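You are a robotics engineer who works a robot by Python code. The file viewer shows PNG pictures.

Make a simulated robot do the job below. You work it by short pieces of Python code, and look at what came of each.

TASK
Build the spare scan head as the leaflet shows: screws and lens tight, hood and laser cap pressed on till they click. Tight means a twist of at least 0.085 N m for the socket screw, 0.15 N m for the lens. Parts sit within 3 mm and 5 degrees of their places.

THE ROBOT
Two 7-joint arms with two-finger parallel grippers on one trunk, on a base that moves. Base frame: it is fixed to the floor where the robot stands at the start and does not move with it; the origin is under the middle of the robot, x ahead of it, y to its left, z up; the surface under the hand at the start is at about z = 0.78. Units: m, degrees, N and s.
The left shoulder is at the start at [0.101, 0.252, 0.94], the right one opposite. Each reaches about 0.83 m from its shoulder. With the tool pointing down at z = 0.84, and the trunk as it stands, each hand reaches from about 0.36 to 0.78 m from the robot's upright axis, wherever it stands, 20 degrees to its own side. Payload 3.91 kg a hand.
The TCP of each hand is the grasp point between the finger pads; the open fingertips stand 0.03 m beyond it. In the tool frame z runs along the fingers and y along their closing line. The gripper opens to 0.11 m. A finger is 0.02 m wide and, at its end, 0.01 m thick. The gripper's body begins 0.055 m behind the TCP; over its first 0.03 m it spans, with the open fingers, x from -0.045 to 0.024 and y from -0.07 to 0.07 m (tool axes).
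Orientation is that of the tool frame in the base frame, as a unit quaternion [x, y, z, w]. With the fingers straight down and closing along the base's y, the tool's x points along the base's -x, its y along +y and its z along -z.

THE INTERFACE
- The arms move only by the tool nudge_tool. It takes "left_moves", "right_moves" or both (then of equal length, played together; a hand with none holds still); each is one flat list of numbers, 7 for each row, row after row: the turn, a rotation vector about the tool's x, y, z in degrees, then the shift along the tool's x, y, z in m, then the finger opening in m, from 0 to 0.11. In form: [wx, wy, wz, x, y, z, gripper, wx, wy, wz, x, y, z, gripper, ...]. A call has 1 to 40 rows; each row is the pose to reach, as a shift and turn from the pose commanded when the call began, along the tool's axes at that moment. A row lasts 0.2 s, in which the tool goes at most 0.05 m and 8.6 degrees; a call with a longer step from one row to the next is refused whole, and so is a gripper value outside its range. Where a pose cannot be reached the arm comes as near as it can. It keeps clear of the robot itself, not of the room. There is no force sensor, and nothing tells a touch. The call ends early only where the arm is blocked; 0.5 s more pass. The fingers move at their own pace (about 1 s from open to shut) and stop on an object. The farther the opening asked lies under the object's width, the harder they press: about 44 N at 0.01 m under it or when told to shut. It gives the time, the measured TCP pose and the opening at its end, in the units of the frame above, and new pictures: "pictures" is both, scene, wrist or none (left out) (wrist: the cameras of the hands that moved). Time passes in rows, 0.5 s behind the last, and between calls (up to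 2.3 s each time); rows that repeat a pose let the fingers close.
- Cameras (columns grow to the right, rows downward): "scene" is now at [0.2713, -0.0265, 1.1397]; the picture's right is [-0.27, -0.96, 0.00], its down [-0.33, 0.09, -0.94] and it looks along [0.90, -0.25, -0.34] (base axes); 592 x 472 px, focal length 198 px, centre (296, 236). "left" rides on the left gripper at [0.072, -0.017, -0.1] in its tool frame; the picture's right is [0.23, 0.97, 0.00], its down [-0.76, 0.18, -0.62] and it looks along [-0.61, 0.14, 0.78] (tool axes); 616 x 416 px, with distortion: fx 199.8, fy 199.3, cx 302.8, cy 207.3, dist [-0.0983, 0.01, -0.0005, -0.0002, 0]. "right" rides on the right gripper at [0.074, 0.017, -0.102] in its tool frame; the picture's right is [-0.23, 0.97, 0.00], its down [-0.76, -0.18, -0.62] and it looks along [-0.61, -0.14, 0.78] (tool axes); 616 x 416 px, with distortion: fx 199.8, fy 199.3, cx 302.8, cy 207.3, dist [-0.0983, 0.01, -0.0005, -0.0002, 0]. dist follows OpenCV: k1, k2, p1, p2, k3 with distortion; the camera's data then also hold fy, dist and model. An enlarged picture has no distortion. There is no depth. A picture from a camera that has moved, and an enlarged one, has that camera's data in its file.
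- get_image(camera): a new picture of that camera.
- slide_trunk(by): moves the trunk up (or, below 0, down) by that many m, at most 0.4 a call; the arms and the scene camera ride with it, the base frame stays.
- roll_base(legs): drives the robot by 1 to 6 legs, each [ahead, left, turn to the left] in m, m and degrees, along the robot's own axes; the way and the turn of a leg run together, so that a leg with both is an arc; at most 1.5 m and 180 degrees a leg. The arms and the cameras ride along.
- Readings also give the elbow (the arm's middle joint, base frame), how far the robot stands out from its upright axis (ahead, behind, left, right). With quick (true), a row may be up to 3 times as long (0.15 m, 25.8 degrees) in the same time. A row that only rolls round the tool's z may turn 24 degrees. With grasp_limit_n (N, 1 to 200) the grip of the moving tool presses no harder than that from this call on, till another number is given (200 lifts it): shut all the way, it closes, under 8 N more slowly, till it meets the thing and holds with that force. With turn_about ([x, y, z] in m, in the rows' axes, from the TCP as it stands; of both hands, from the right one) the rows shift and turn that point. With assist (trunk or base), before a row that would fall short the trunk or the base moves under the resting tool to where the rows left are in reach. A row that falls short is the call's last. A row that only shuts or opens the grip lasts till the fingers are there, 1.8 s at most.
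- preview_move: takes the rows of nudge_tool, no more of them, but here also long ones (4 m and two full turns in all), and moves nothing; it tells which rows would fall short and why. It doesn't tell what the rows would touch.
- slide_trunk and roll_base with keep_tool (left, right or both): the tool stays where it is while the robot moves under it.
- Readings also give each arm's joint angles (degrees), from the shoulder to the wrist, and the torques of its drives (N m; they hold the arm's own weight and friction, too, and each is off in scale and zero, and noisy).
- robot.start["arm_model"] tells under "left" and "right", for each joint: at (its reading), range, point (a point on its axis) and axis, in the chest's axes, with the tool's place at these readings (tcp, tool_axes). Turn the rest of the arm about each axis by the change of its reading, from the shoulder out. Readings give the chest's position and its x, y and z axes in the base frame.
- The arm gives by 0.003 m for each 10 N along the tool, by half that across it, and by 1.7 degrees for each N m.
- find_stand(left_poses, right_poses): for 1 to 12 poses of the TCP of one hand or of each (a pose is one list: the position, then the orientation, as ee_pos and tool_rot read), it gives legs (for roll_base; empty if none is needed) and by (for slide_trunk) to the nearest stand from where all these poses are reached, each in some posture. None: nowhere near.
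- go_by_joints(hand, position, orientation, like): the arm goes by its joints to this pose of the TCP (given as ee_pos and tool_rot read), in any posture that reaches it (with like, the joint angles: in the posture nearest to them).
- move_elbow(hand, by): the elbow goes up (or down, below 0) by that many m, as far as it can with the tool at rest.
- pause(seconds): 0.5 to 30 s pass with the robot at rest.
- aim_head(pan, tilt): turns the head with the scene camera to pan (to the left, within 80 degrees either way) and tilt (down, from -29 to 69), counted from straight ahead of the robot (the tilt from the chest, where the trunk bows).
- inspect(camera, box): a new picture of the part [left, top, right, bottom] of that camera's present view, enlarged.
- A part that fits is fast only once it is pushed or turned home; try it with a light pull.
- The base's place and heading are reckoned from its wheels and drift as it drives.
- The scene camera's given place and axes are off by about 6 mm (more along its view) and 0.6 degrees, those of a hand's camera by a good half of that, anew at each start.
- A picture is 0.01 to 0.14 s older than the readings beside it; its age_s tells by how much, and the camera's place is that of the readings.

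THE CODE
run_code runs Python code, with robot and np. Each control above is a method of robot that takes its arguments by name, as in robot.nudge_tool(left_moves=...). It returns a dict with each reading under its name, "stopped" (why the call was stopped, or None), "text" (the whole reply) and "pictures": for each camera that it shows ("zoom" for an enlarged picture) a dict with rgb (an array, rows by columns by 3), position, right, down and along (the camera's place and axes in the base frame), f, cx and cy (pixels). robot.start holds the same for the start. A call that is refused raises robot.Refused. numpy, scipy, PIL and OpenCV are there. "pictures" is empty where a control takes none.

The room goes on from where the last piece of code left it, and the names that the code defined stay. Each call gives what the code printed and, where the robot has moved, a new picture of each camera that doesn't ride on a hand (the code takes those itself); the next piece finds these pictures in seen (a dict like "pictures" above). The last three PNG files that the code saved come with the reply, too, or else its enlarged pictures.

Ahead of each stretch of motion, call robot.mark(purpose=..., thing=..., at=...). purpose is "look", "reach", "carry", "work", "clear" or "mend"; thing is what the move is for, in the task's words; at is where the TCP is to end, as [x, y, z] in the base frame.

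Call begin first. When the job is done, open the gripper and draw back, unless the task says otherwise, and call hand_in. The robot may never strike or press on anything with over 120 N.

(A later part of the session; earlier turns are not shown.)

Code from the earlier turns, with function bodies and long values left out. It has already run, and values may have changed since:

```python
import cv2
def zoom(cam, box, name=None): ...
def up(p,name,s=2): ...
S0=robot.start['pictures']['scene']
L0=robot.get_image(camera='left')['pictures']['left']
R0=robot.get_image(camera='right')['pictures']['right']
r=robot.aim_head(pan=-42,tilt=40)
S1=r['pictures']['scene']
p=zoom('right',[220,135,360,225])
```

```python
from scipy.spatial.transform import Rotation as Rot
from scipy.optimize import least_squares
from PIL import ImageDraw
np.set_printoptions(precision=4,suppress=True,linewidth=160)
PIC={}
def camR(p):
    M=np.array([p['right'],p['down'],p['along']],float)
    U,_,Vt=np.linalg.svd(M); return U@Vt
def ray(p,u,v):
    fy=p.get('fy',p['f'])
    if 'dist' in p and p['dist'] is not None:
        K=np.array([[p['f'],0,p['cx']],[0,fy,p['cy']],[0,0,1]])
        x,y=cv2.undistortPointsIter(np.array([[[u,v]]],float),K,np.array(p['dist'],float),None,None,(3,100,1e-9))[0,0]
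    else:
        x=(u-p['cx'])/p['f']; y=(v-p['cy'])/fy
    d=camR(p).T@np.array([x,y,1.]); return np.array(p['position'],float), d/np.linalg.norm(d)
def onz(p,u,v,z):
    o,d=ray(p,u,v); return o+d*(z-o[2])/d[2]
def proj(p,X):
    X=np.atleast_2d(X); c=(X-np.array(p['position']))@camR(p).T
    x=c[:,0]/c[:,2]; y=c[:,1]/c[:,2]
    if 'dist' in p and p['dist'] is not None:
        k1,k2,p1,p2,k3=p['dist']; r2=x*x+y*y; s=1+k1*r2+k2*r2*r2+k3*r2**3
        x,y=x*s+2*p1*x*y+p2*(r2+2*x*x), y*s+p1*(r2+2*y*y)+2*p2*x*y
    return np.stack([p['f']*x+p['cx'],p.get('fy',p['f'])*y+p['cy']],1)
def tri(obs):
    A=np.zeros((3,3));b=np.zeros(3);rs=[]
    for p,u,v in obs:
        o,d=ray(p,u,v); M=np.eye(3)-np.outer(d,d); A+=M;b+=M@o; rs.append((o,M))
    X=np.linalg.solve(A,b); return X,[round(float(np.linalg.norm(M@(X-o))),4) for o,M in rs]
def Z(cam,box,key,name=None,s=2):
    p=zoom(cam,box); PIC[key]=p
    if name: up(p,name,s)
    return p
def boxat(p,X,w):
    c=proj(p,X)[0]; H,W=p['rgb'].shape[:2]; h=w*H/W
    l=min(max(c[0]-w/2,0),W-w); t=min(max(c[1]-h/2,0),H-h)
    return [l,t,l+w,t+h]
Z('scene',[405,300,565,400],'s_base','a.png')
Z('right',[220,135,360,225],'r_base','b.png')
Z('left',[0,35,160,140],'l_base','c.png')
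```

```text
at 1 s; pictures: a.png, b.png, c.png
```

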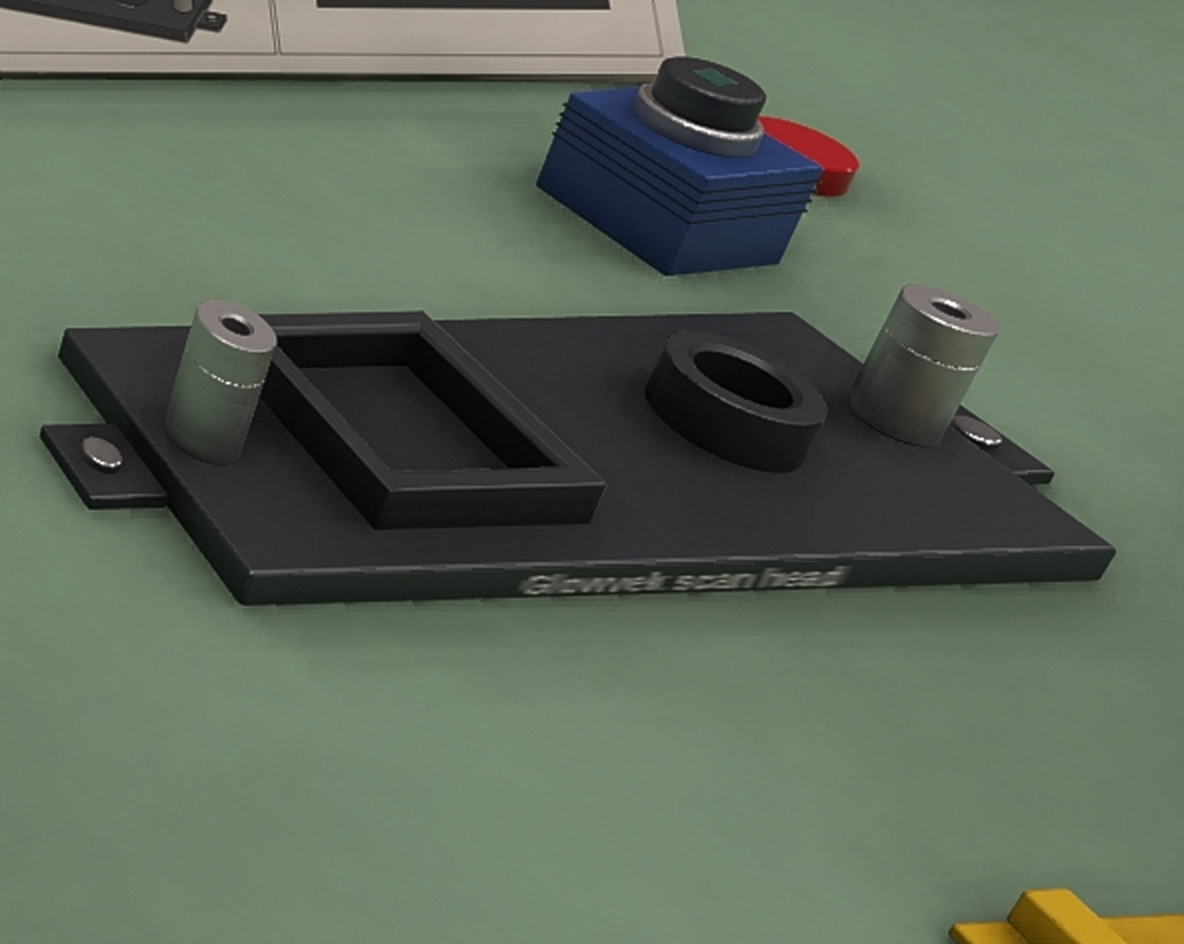

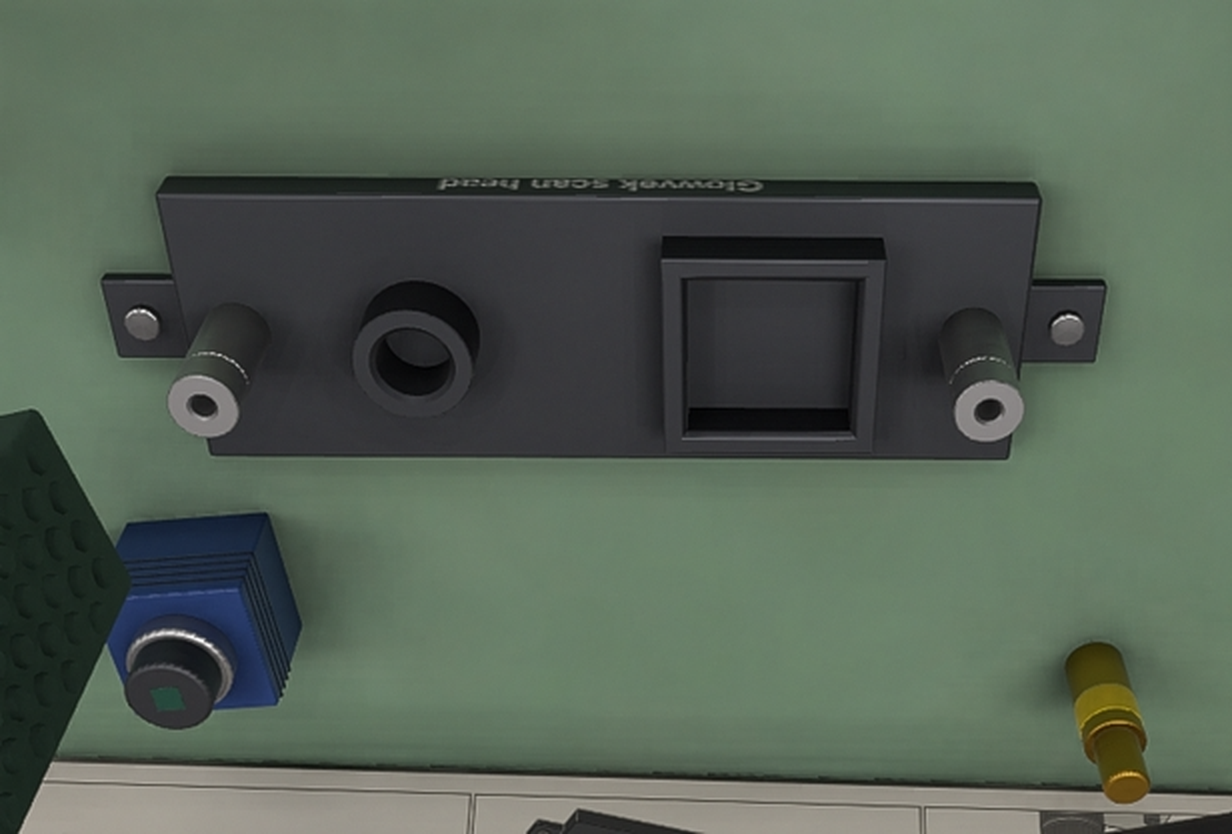

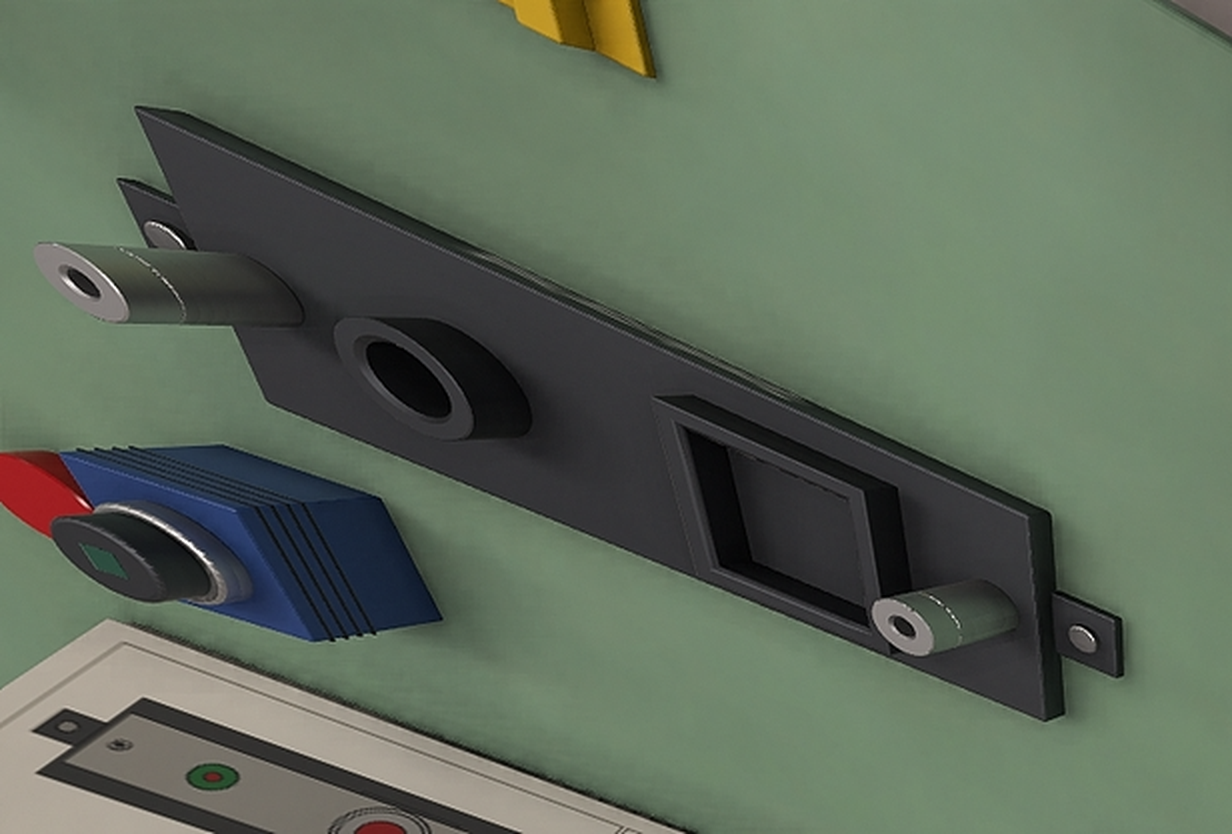

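```python
def T2(*a):
    return tri([(PIC[k],u/2,v/2) for k,u,v in a])
def O2(k,u,v,z): return onz(PIC[k],u/2,v/2,z)
feat={
'postL':[('s_base',236,324),('r_base',989,410),('l_base',903,626)],
'postR':[('s_base',950,309),('r_base',203,405),('l_base',82,282)],
'boltL':[('s_base',102,451),('r_base',1067,329),('l_base',1082,639)],
'nearLtop':[('s_base',250,572),('r_base',1040,199),('l_base',1029,515)],
'nearRtop':[('s_base',1115,548),('r_base',158,194),('l_base',136,107)],
'farLtop':[('s_base',66,329),('r_base',1009,459),('l_base',1044,720)],
'farRtop':[('s_base',794,313),('r_base',210,454),('l_base',269,402)],
'nearLbot':[('s_base',243,604),('r_base',1036,183),('l_base',1051,513)],
'sock':[('s_base',746,378),('r_base',413,362),('l_base',405,379)],
'pockNL':[('s_base',388,490),('r_base',885,262),('l_base',864,489)],
'pockNR':[('s_base',605,484),('r_base',662,259),('l_base',653,398)],
'camtop':[('s_base',713,77),('r_base',167,698),('l_base',102,560)],
}
F={}
for k,o in feat.items():
    X,res=T2(*o); F[k]=X; print(k,X,res, T2(*o[1:])[0], T2(*o[:2])[0])
print(np.linalg.norm(F['postL']-F['postR']), np.degrees(np.arctan2(*(F['postL']-F['postR'])[[1,0]])))
```

```text
postL [ 0.5111 -0.3932  0.8167] [0.0098, 0.0024, 0.0099] [ 0.516  -0.3918  0.8175] [ 0.5035 -0.3914  0.8196]
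postR [ 0.4629 -0.5962  0.8147] [0.0111, 0.0024, 0.0106] [ 0.4689 -0.5962  0.8141] [ 0.4547 -0.5906  0.8195]
boltL [ 0.5181 -0.3665  0.7702] [0.01, 0.0025, 0.0103] [ 0.5226 -0.365   0.7724] [ 0.5108 -0.3648  0.7726]
nearLtop [ 0.4753 -0.3696  0.7741] [0.0101, 0.0024, 0.0103] [ 0.48   -0.3683  0.7759] [ 0.4682 -0.3679  0.7768]
nearRtop [ 0.4199 -0.6011  0.7726] [0.0116, 0.0024, 0.0112] [ 0.4257 -0.6004  0.7731] [ 0.4125 -0.596   0.777 ]
farLtop [ 0.5542 -0.3884  0.7748] [0.0099, 0.0024, 0.0097] [ 0.5585 -0.3869  0.7771] [ 0.5468 -0.3866  0.7772]
farRtop [ 0.4997 -0.6218  0.7716] [0.0114, 0.0025, 0.0106] [ 0.5057 -0.6215  0.7715] [ 0.4909 -0.6158  0.7767]
nearLbot [ 0.4751 -0.3694  0.7636] [0.0109, 0.0025, 0.0108] [ 0.4801 -0.3679  0.7654] [ 0.4677 -0.3676  0.7667]
sock [ 0.4745 -0.545   0.7922] [0.0112, 0.0024, 0.0109] [ 0.4804 -0.5443  0.7924] [ 0.4664 -0.5406  0.7963]
pockNL [ 0.4762 -0.4131  0.7886] [0.0105, 0.0023, 0.01] [ 0.4812 -0.4118  0.79  ] [ 0.4691 -0.411   0.7916]
pockNR [ 0.4623 -0.4709  0.7887] [0.0111, 0.0024, 0.0111] [ 0.4678 -0.4698  0.7894] [ 0.4546 -0.4679  0.7923]
camtop [ 0.5485 -0.6441  0.8226] [0.0107, 0.0024, 0.0096] [ 0.5546 -0.6442  0.8224] [ 0.5391 -0.6372  0.8274]
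0.20865716409955354 76.63927225594647
at 1 s; pictures: none, as the robot has not moved
```

```python
Z('scene',[225,250,345,345],'s_left','a.png')
Z('left',[195,150,315,260],'l_left','b.png')
Z('right',[420,90,600,230],'r_left','c.png')
zt=0.765
for n,(u,v) in dict(backL=(231,260),backR=(527,258),leftedge=(110,470),ring=(309.5,265),cap=(311.5,297),laser=(380,309),red=(512,309),leafL=(353,296),leafR=(497,296),leafbackL=(340,265)).items():
    print(n,onz(S0,u,v,zt))
for n,(u,v) in dict(frontR=(31,93),frontL=(558,97),front=(300,72),lens=(197,150),hood=(528,121),key=(265,110)).items():
    print(n,onz(R0,u,v,zt))
```

```text
backL [1.0534 0.0348 0.765 ]
backR [ 0.7372 -1.1693  0.765 ]
leftedge [0.4694 0.1697 0.765 ]
ring [ 0.9255 -0.2639  0.765 ]
cap [ 0.7354 -0.2039  0.765 ]
laser [ 0.6358 -0.3672  0.765 ]
red [ 0.5386 -0.716   0.765 ]
leafL [ 0.7063 -0.3259  0.765 ]
leafR [ 0.5899 -0.7438  0.765 ]
leafbackL [ 0.8933 -0.3794  0.765 ]
frontR [ 0.1439 -1.0228  0.765 ]
frontL [0.4334 0.1643 0.765 ]
front [ 0.2932 -0.4156  0.765 ]
lens [ 0.3883 -0.6929  0.765 ]
hood [0.4814 0.1034 0.765 ]
key [ 0.3444 -0.5036  0.765 ]
at 1 s; pictures: a.png, b.png, c.png
```

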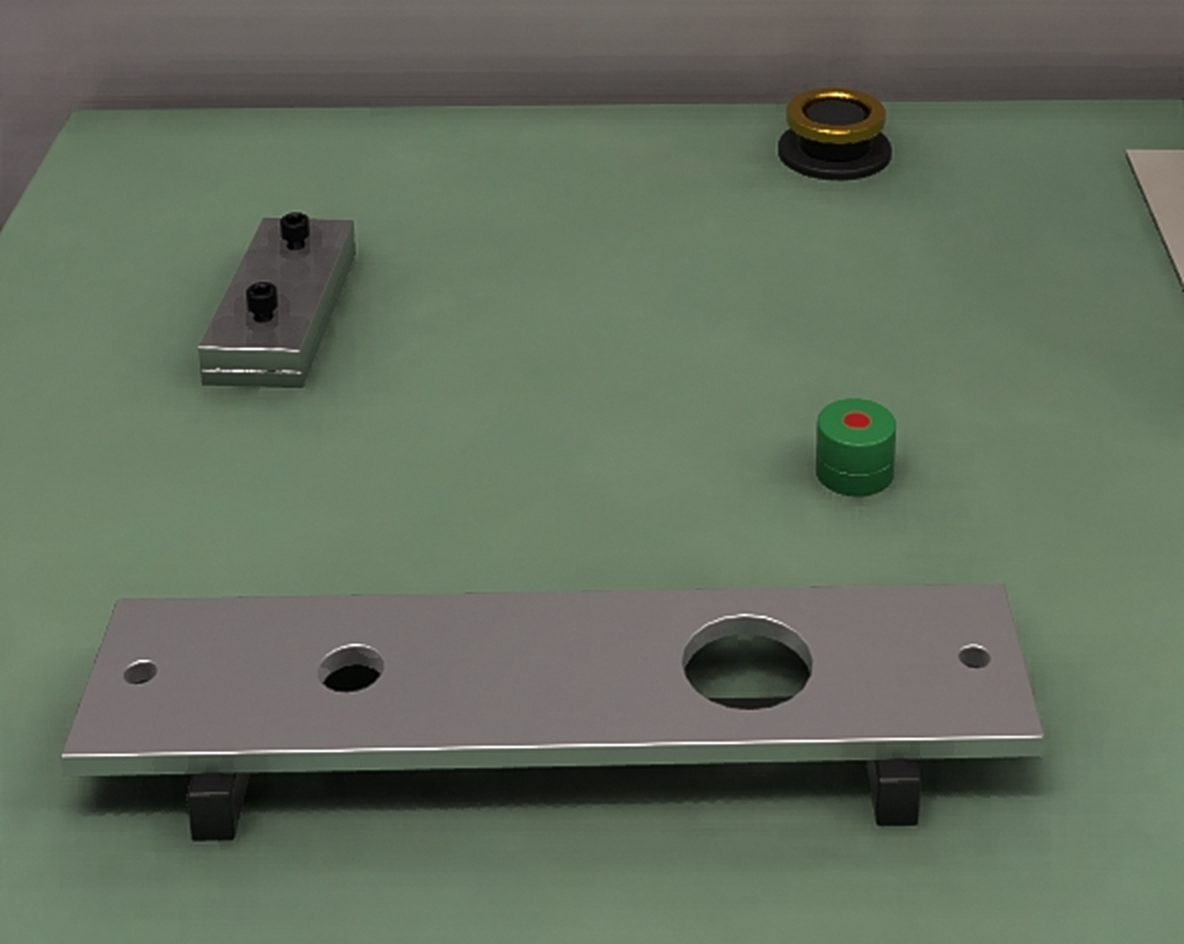

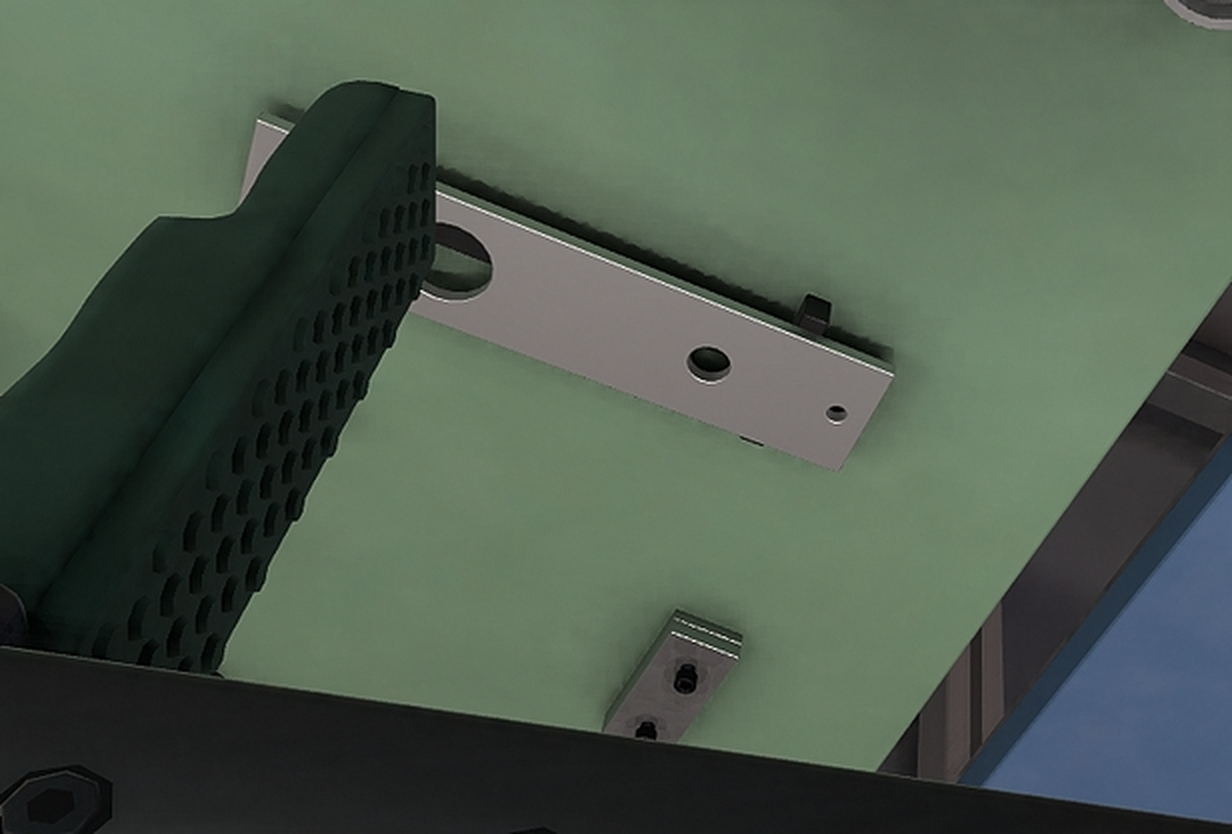

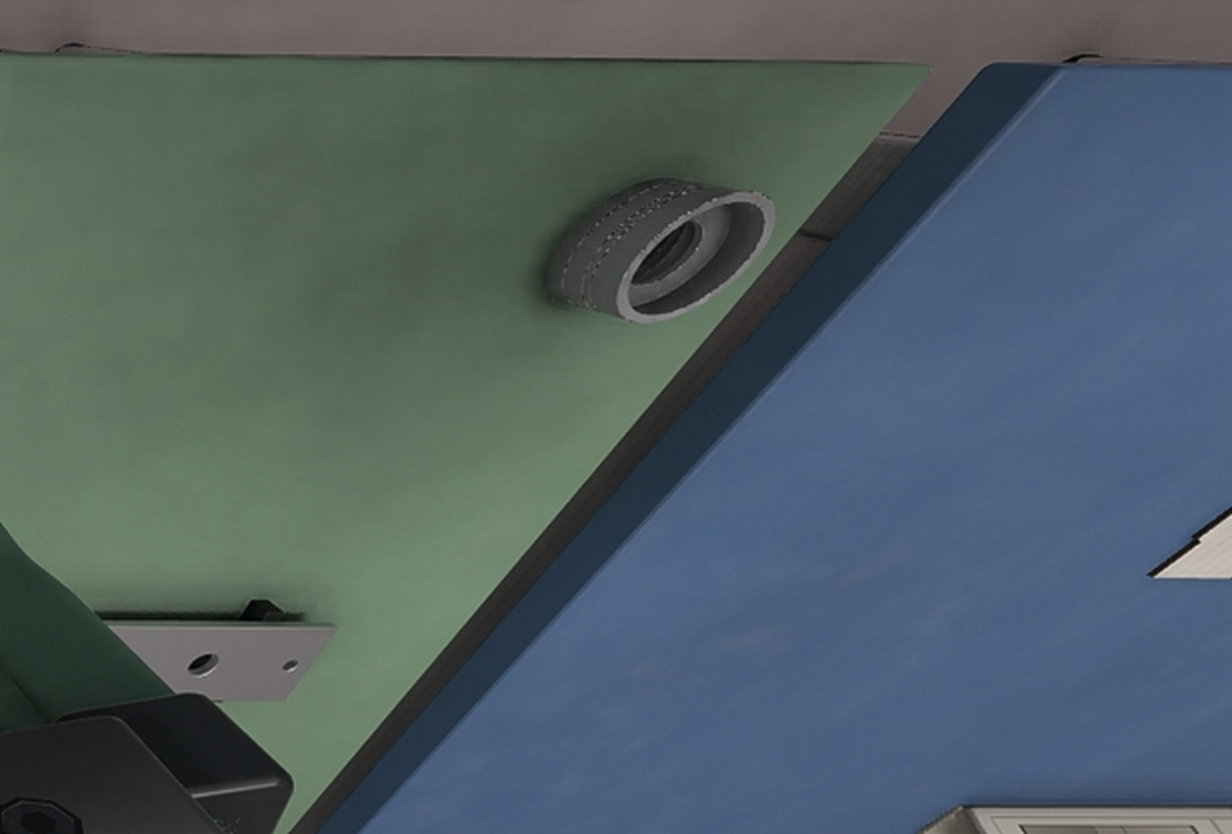

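```python
Z('scene',[232,262,277,297],'s_screws','a.png')
Z('scene',[290,252,335,305],'s_ring','b.png')
Z('left',[305,115,375,165],'l_hood','c.png')
```

```text
at 1 s; pictures: a.png, b.png, c.png
```

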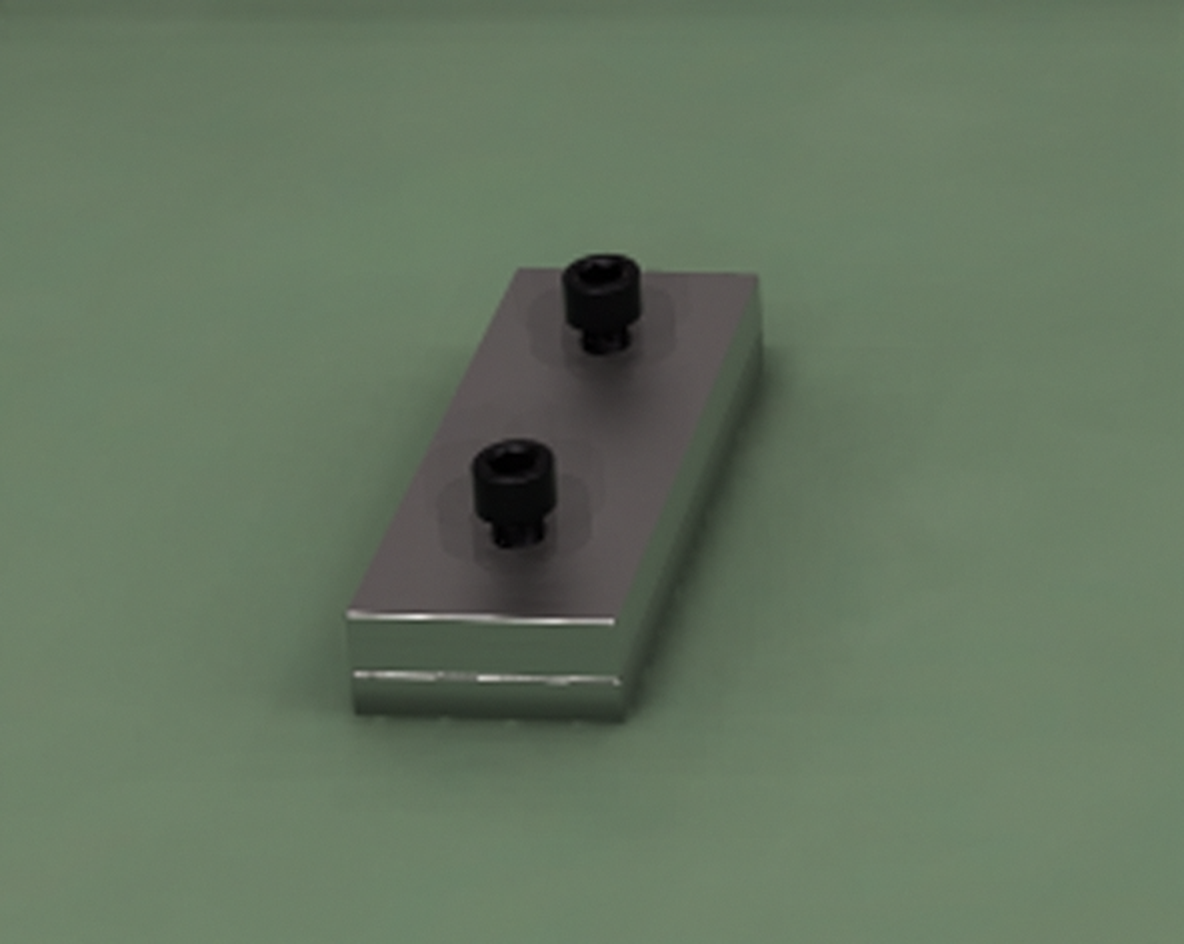

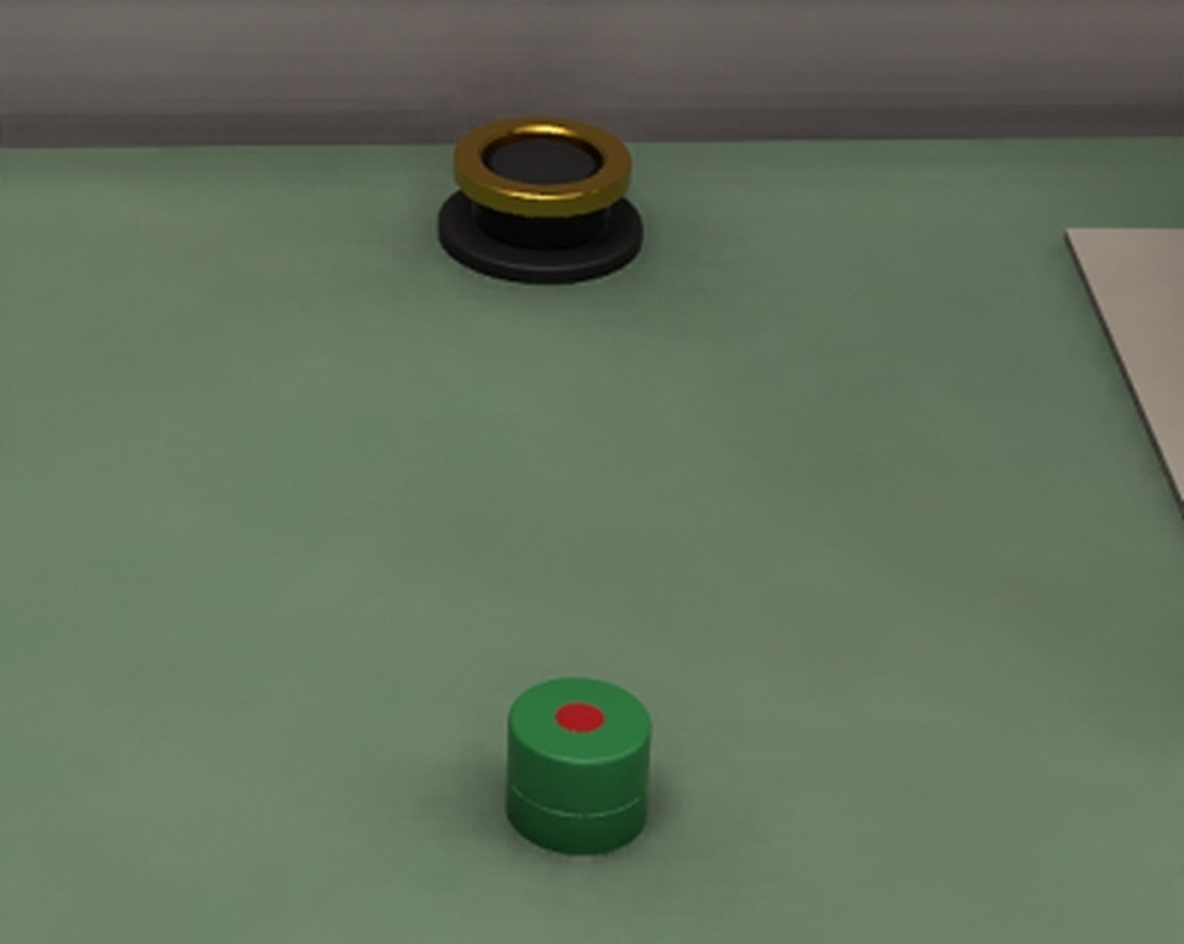

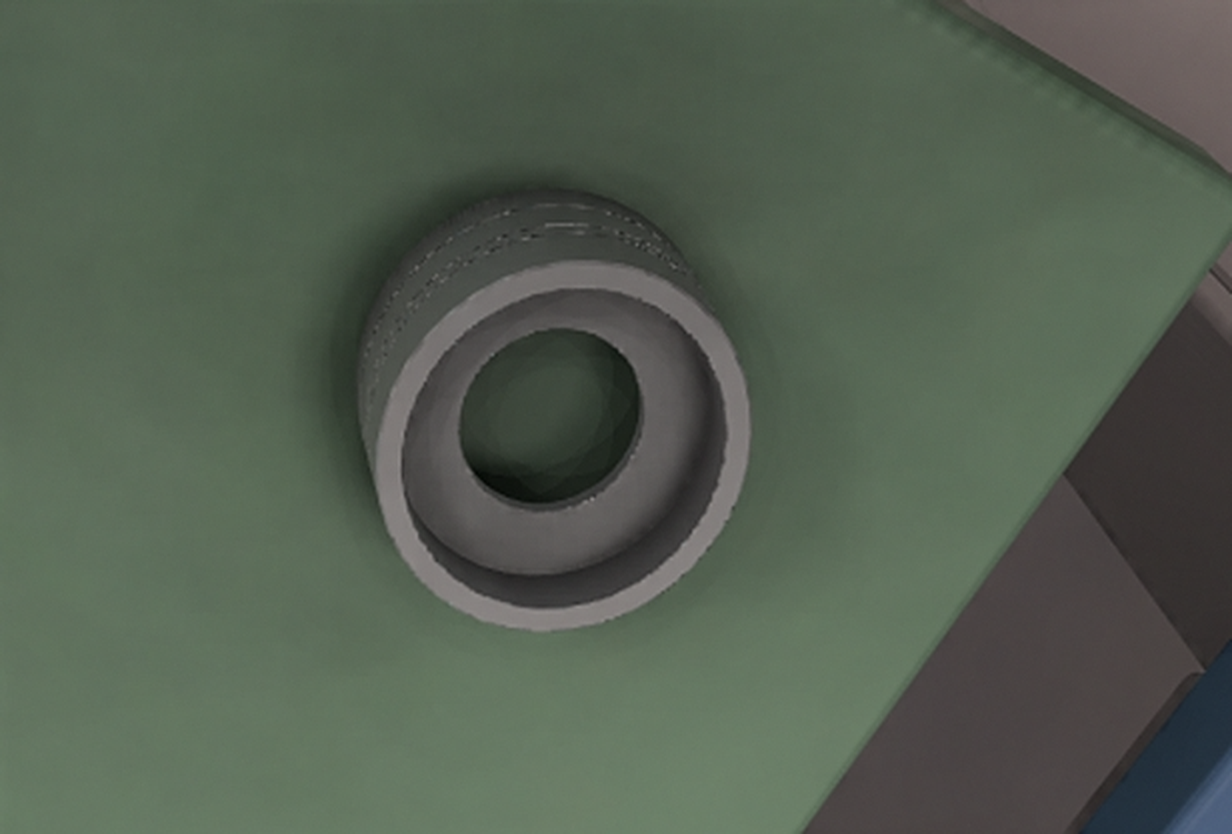

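```python
feat.update({
'pl_h1':[('s_left',140,671),('l_left',836,413),('r_left',290,665)],
'pl_h2':[('s_left',351,668),('l_left',709,364),('r_left',203,664)],
'pl_NL':[('s_left',63,757),('l_left',893,376),('r_left',336,627)],
'pl_FL':[('s_left',116,600),('l_left',839,471),('r_left',287,702)],
'pl_NR':[('s_left',1042,737),('l_left',257,120)],
'scrN':[('s_screws',513,460),('l_left',686,684)],
'blkNL':[('s_screws',348,612),('l_left',739,659)],
'blkNR':[('s_screws',614,621),('l_left',671,633)],
'hoodtop':[('l_hood',563,446),('r_left',695,257)],
})
for k in ['pl_h1','pl_h2','pl_NL','pl_FL','pl_NR','scrN','blkNL','blkNR','hoodtop']:
    X,res=T2(*feat[k]); F[k]=X; print(k,X,res)
print('wheel',onz(R0,383,5,0.1),onz(L0,362,12,0.1))
def qdown(yaw,tilt=0):
    # yaw: direction of tool -x in the base frame
    R=Rot.from_euler('z',yaw,degrees=True)*Rot.from_euler('y',180-tilt,degrees=True)
    return R.as_quat()
print(qdown(0))
for name,P in dict(ring=[0.935,-0.265,0.81],scrF=[0.89,-0.04,0.815],scrN=[0.84,-0.03,0.815]).items():
    for hand in ['left','right']:
        try:
            r=robot.find_stand(**{hand+'_poses':[list(P)+list(map(float,qdown(-13)))]})
            print(name,hand,r['text'] if r else r)
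        except Exception as e: print(e)
```

```text
pl_h1 [0.6948 0.001  0.7814] [0.0062, 0.0088, 0.0029]
pl_h2 [ 0.6822 -0.0495  0.7816] [0.0062, 0.0087, 0.003]
pl_NL [0.673  0.0191 0.7797] [0.0067, 0.0097, 0.0034]
pl_FL [0.7227 0.0068 0.7826] [0.0066, 0.0083, 0.0023]
pl_NR [ 0.6663 -0.2371  0.7168] [0.0, 0.0]
scrN [ 0.9057 -0.0411  0.7517] [0.0033, 0.0033]
blkNL [ 0.902  -0.018   0.7341] [0.0037, 0.0037]
blkNR [ 0.894  -0.0525  0.7317] [0.0035, 0.0035]
hoodtop [0.4853 0.0799 0.7999] [0.0064, 0.0064]
wheel [ 0.1429 -0.027   0.1   ] [0.1267 0.1773 0.1   ]
[0. 1. 0. 0.]
ring left legs: [[0.3, -0.3, 0.0], [0.0, 0.0, -30.0]]
by: 0.2
ring right legs: [[0.15, -0.15, 0.0], [0.0, 0.0, 60.0]]
by: 0.1
scrF left legs: [[0.225, -0.15, 0.0], [0.0, 0.0, -15.0]]
by: 0.0
scrF right legs: [[0.15, 0.075, 0.0], [0.0, 0.0, 30.0]]
by: 0.0
scrN left legs: [[0.225, -0.15, 0.0], [0.0, 0.0, -15.0]]
by: 0.0
scrN right legs: [[0.15, 0.0, 0.0], [0.0, 0.0, 30.0]]
by: 0.0
at 1 s; pictures: scene
```

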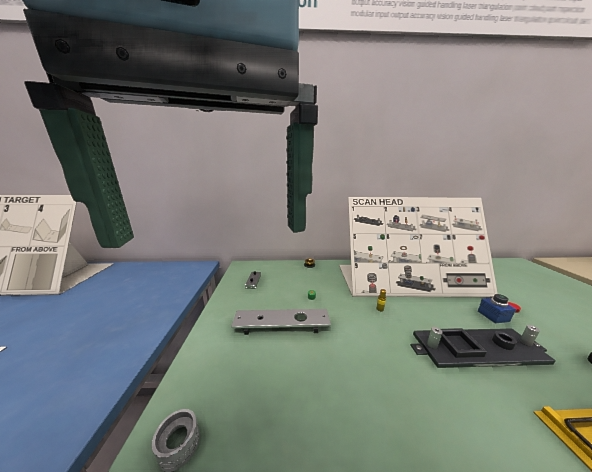

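```python
Z('left',[280,0,616,230],'l_floor','a.png')
Z('right',[300,0,616,200],'r_floor','b.png')
Z('scene',[60,250,260,472],'s_gap','c.png')
```

```text
at 1 s; pictures: a.png, b.png, c.png
```

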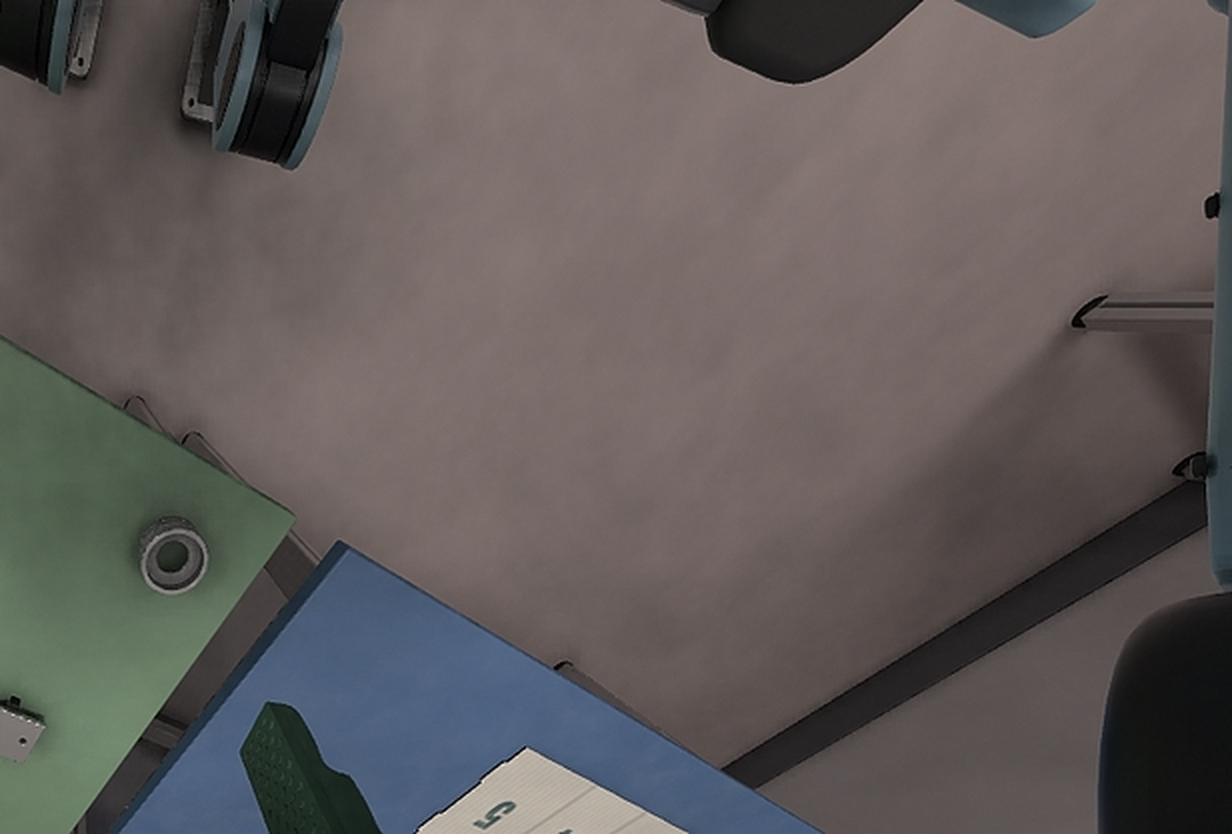

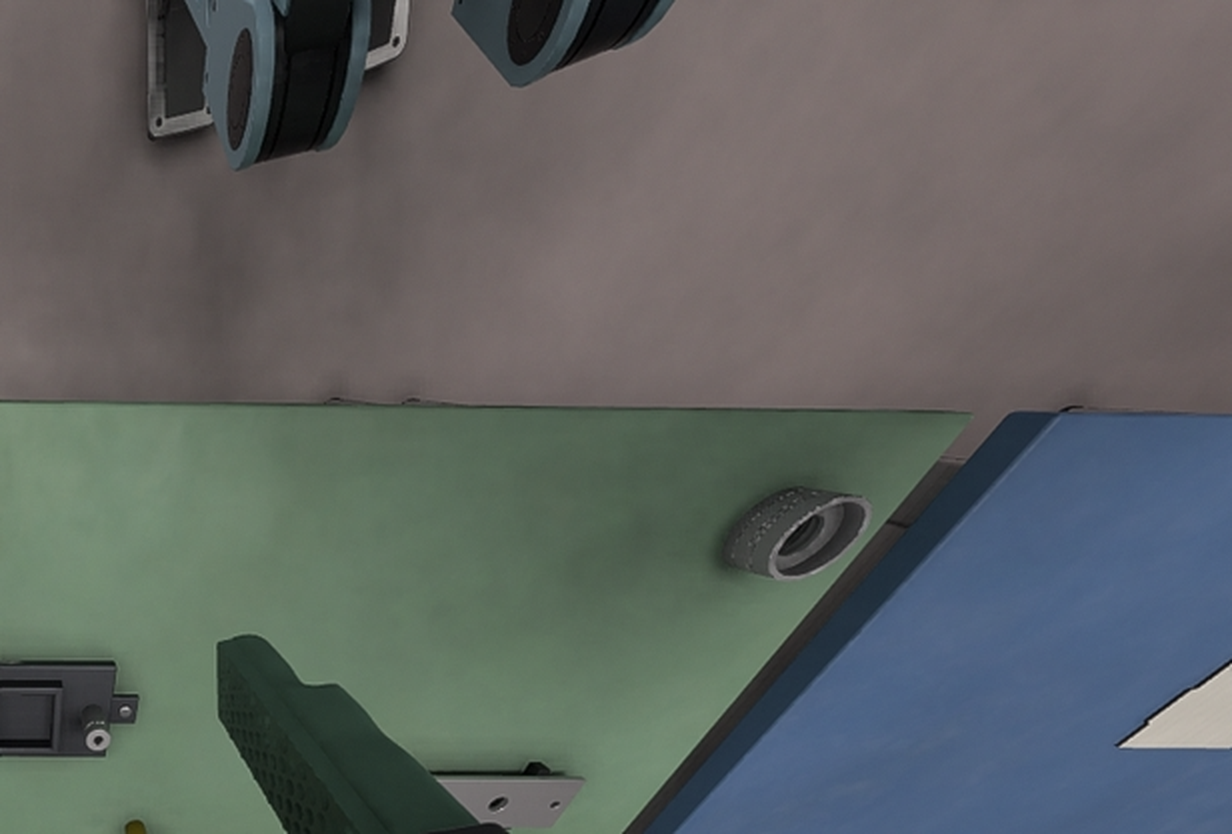

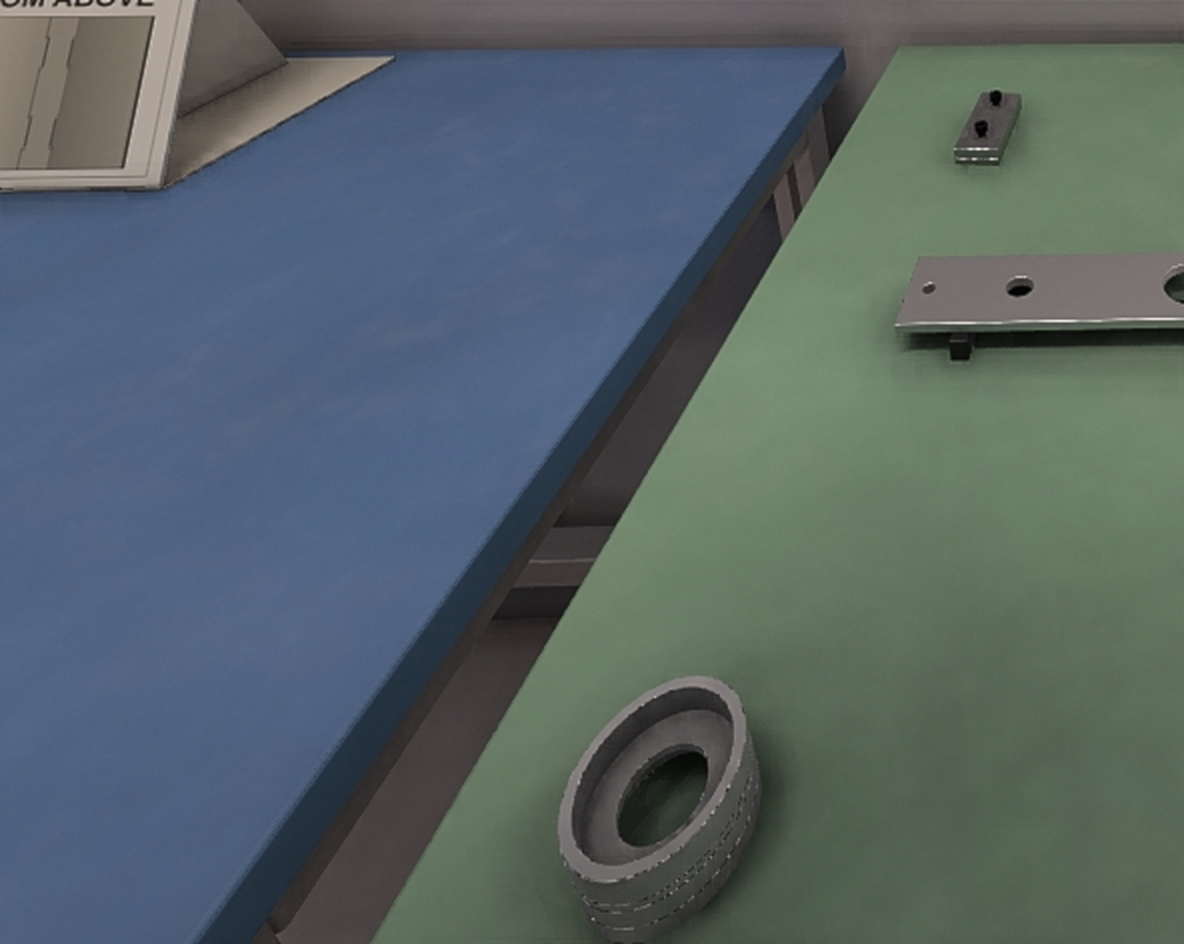

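```python
import time
print('left knee',T2(('l_floor',215,150),('r_floor',520,85)))
print('right knee',T2(('l_floor',62,92),('r_floor',332,148)))
print('foot',O2('r_floor',155,138,0.02),O2('l_floor',187,120,0.02))
print('legs',O2('l_floor',135,398,0.0),O2('l_floor',195,433,0.0),O2('l_floor',562,662,0.0))
AB=np.radians(-13.5); nB=np.array([np.cos(AB),np.sin(AB)]); tB=np.array([-np.sin(AB),np.cos(AB)])
def nt(p): return np.array([p[0]*nB[0]+p[1]*nB[1],p[0]*tB[0]+p[1]*tB[1]])
zt=0.765
places=dict(postL=[0.513,-0.392,0.86],postR=[0.466,-0.596,0.86],lens=[0.388,-0.693,0.81],cam=[0.55,-0.644,0.81],red=[0.54,-0.716,0.797],laser=[0.636,-0.367,0.82],
 plate=list(O2('s_left',555,665,0.781)[:2])+[0.80],cap=[0.735,-0.204,0.80],ring=[0.9255,-0.264,0.81],scrN=list(O2('s_screws',513,460,0.79)[:2])+[0.815],scrF=list(O2('s_screws',602,273,0.79)[:2])+[0.815],hood=[0.485,0.08,0.81],mount=[0.50,-0.444,0.93])
for k,v in places.items(): print(k,np.round(v,3),nt(v))
def rel(P,yaw,stand):
    sx,sy,h=stand; c,s=np.cos(np.radians(h)),np.sin(np.radians(h))
    d=np.array(P[:2])-[sx,sy]
    return [float(c*d[0]+s*d[1]),float(-s*d[0]+c*d[1]),float(P[2])]+list(map(float,qdown(yaw-h)))
st=list(0.22*nB-0.2*tB)+[-13.5]
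t=time.time()
for k in ['ring','scrF','postR','postL','hood','mount']:
    r=robot.find_stand(left_poses=[rel(places[k],-13.5,st)]); print(k,r['text'].replace('\n',' '),time.time()-t)
```

```text
left knee (array([0.1979, 0.0841, 0.3774]), [0.0072, 0.0072])
right knee (array([ 0.1984, -0.0795,  0.3856]), [0.0057, 0.0057])
foot [ 0.0951 -0.1647  0.02  ] [0.1208 0.0786 0.02  ]
legs [0.4686 0.1075 0.    ] [0.4973 0.237  0.    ] [0.7625 1.3071 0.    ]
postL [ 0.513 -0.392  0.86 ] [ 0.5903 -0.2614]
postR [ 0.466 -0.596  0.86 ] [ 0.5923 -0.4707]
lens [ 0.388 -0.693  0.81 ] [ 0.5391 -0.5833]
cam [ 0.55  -0.644  0.81 ] [ 0.6851 -0.4978]
red [ 0.54  -0.716  0.797] [ 0.6922 -0.5702]
laser [ 0.636 -0.367  0.82 ] [ 0.7041 -0.2084]
plate [ 0.661 -0.097  0.8  ] [0.6656 0.06  ]
cap [ 0.735 -0.204  0.8  ] [ 0.7623 -0.0268]
ring [ 0.926 -0.264  0.81 ] [ 0.9616 -0.0407]
scrN [ 0.843 -0.037  0.815] [0.8281 0.161 ]
scrF [ 0.885 -0.051  0.815] [0.8726 0.1572]
hood [0.485 0.08  0.81 ] [0.4529 0.191 ]
mount [ 0.5   -0.444  0.93 ] [ 0.5898 -0.315 ]
ring legs: [[0.15, 0.0, 0.0]] by: 0.0 0.49894022941589355
scrF legs: [[0.075, 0.0, 0.0]] by: 0.0 0.8810057640075684
postR legs: [[0.0, -0.15, 0.0]] by: 0.0 1.196035385131836
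postL legs: [] by: 0.0 1.5201771259307861
hood legs: [[-0.075, 0.0, 0.0]] by: 0.0 1.8531222343444824
mount legs: [] by: 0.0 2.187570571899414
at 1 s; pictures: scene
```

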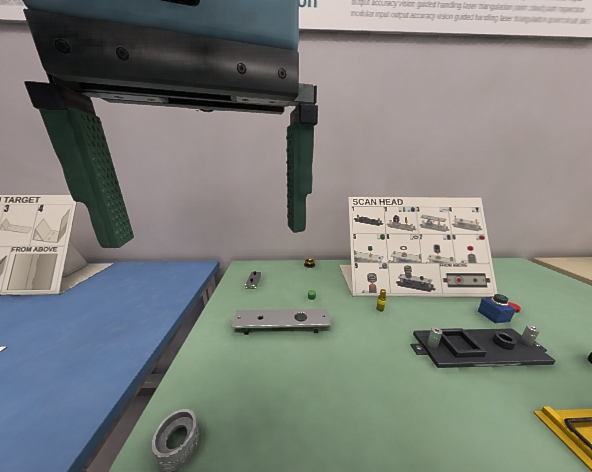

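```python
AM=robot.start['arm_model']
ST={k:v for k,v in robot.start.items() if k not in('pictures','arm_model','text')}
def upd(r):
    for k,v in r.items():
        if k not in('pictures','text'): ST[k]=v
    return r
def fk_chest(hand,q):
    m=AM[hand]; R=np.eye(3); p=np.zeros(3); pts=[]
    for i in range(7):
        a=np.array(m['axis'][i]); a=a/np.linalg.norm(a); o=np.array(m['point'][i])
        pts.append(R@o+p)
        Ri=Rot.from_rotvec(a*np.radians(q[i]-m['at'][i])).as_matrix()
        p=R@(o-Ri@o)+p; R=R@Ri
    Rt=np.array(m['tool_axes']).T
    return R@np.array(m['tcp'])+p, R@Rt, pts
def fk(hand,q):
    p,R,pts=fk_chest(hand,q); C=np.array(ST['chest axes']).T; c=np.array(ST['chest position'])
    return C@p+c, C@R, [C@x+c for x in pts]
for h in ['left','right']:
    p,R,pts=fk(h,ST[h+'_joint angles']); print(p,Rot.from_matrix(R).as_quat()); print(np.array(pts))
def pose(hand): return np.array(ST[hand+'_ee_pos']),Rot.from_quat(ST[hand+'_tool_rot'])
def Rd(yaw,tilt=0): return Rot.from_quat(qdown(yaw,tilt))
def row(p0,R0,p,R,g): return list((R0.inv()*R).as_rotvec(degrees=True))+list(R0.inv().apply(np.array(p)-p0))+[g]
def prev1(hand,poses):
    p0,R0_=pose(hand); rows=[]
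    for P in poses: rows+=row(p0,R0_,P[:3],Rot.from_quat(P[3:]),0.05)
    return robot.preview_move(**{hand+'_moves':[float(x) for x in rows]})
for k in ['ring','scrF','postR','postL','hood']:
    r=prev1('left',[[0.45,0.25,0.95,0,1,0,0],rel(places[k],-13.5,st)]); print(k,np.round(rel(places[k],-13.5,st),3),r['text'])
```

```text
[ 0.432  -0.011   1.1192] [-0.0006  1.     -0.001  -0.0002]
[[ 0.1015  0.1819  0.9396]
 [ 0.1015  0.2519  0.9396]
 [ 0.1771  0.2595  1.0044]
 [ 0.3509  0.2483  1.162 ]
 [ 0.392   0.1739  1.2199]
 [ 0.4322 -0.0107  1.3092]
 [ 0.4321 -0.0107  1.2542]]
[ 0.3444 -0.4201  1.1091] [ 0.0003  1.     -0.0003 -0.    ]
[[ 0.1015 -0.1821  0.9396]
 [ 0.1015 -0.2521  0.9396]
 [ 0.091  -0.3326  0.9978]
 [ 0.0911 -0.5124  1.1489]
 [ 0.1724 -0.4983  1.2102]
 [ 0.3444 -0.42    1.2991]
 [ 0.3444 -0.42    1.2441]]
ring [0.742 0.159 0.81  0.    1.    0.    0.   ] left hand would fall short: row 2 (row 2: the arm is stretched; short by 0.009 m and 0.0 degrees; the last pose is in reach with the trunk moved by -0.05 m; with assist the robot looks for a place from which the rows are in reach)
scrF [0.653 0.357 0.815 0.    1.    0.    0.   ] every row is in reach
postR [ 0.372 -0.271  0.86   0.     1.     0.     0.   ] left hand would fall short: row 2 (row 2: the arm would meet the robot's body; short by 0.128 m and 0.0 degrees; no clear posture reaches the last pose from here; it does with the base 0.0 m ahead and -0.1 to the left and the trunk moved by 0.15; with assist the robot looks for a place from which the rows are in reach)
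postL [ 0.37  -0.061  0.86   0.     1.     0.     0.   ] every row is in reach
hood [0.233 0.391 0.81  0.    1.    0.    0.   ] left hand would fall short: row 2 (row 2: joint 4 at its end (1 is at the shoulder); short by 0.111 m and 0.0 degrees; the last pose is in reach with the trunk moved by -0.15 m; with assist the robot looks for a place from which the rows are in reach)
at 1 s; pictures: scene
```

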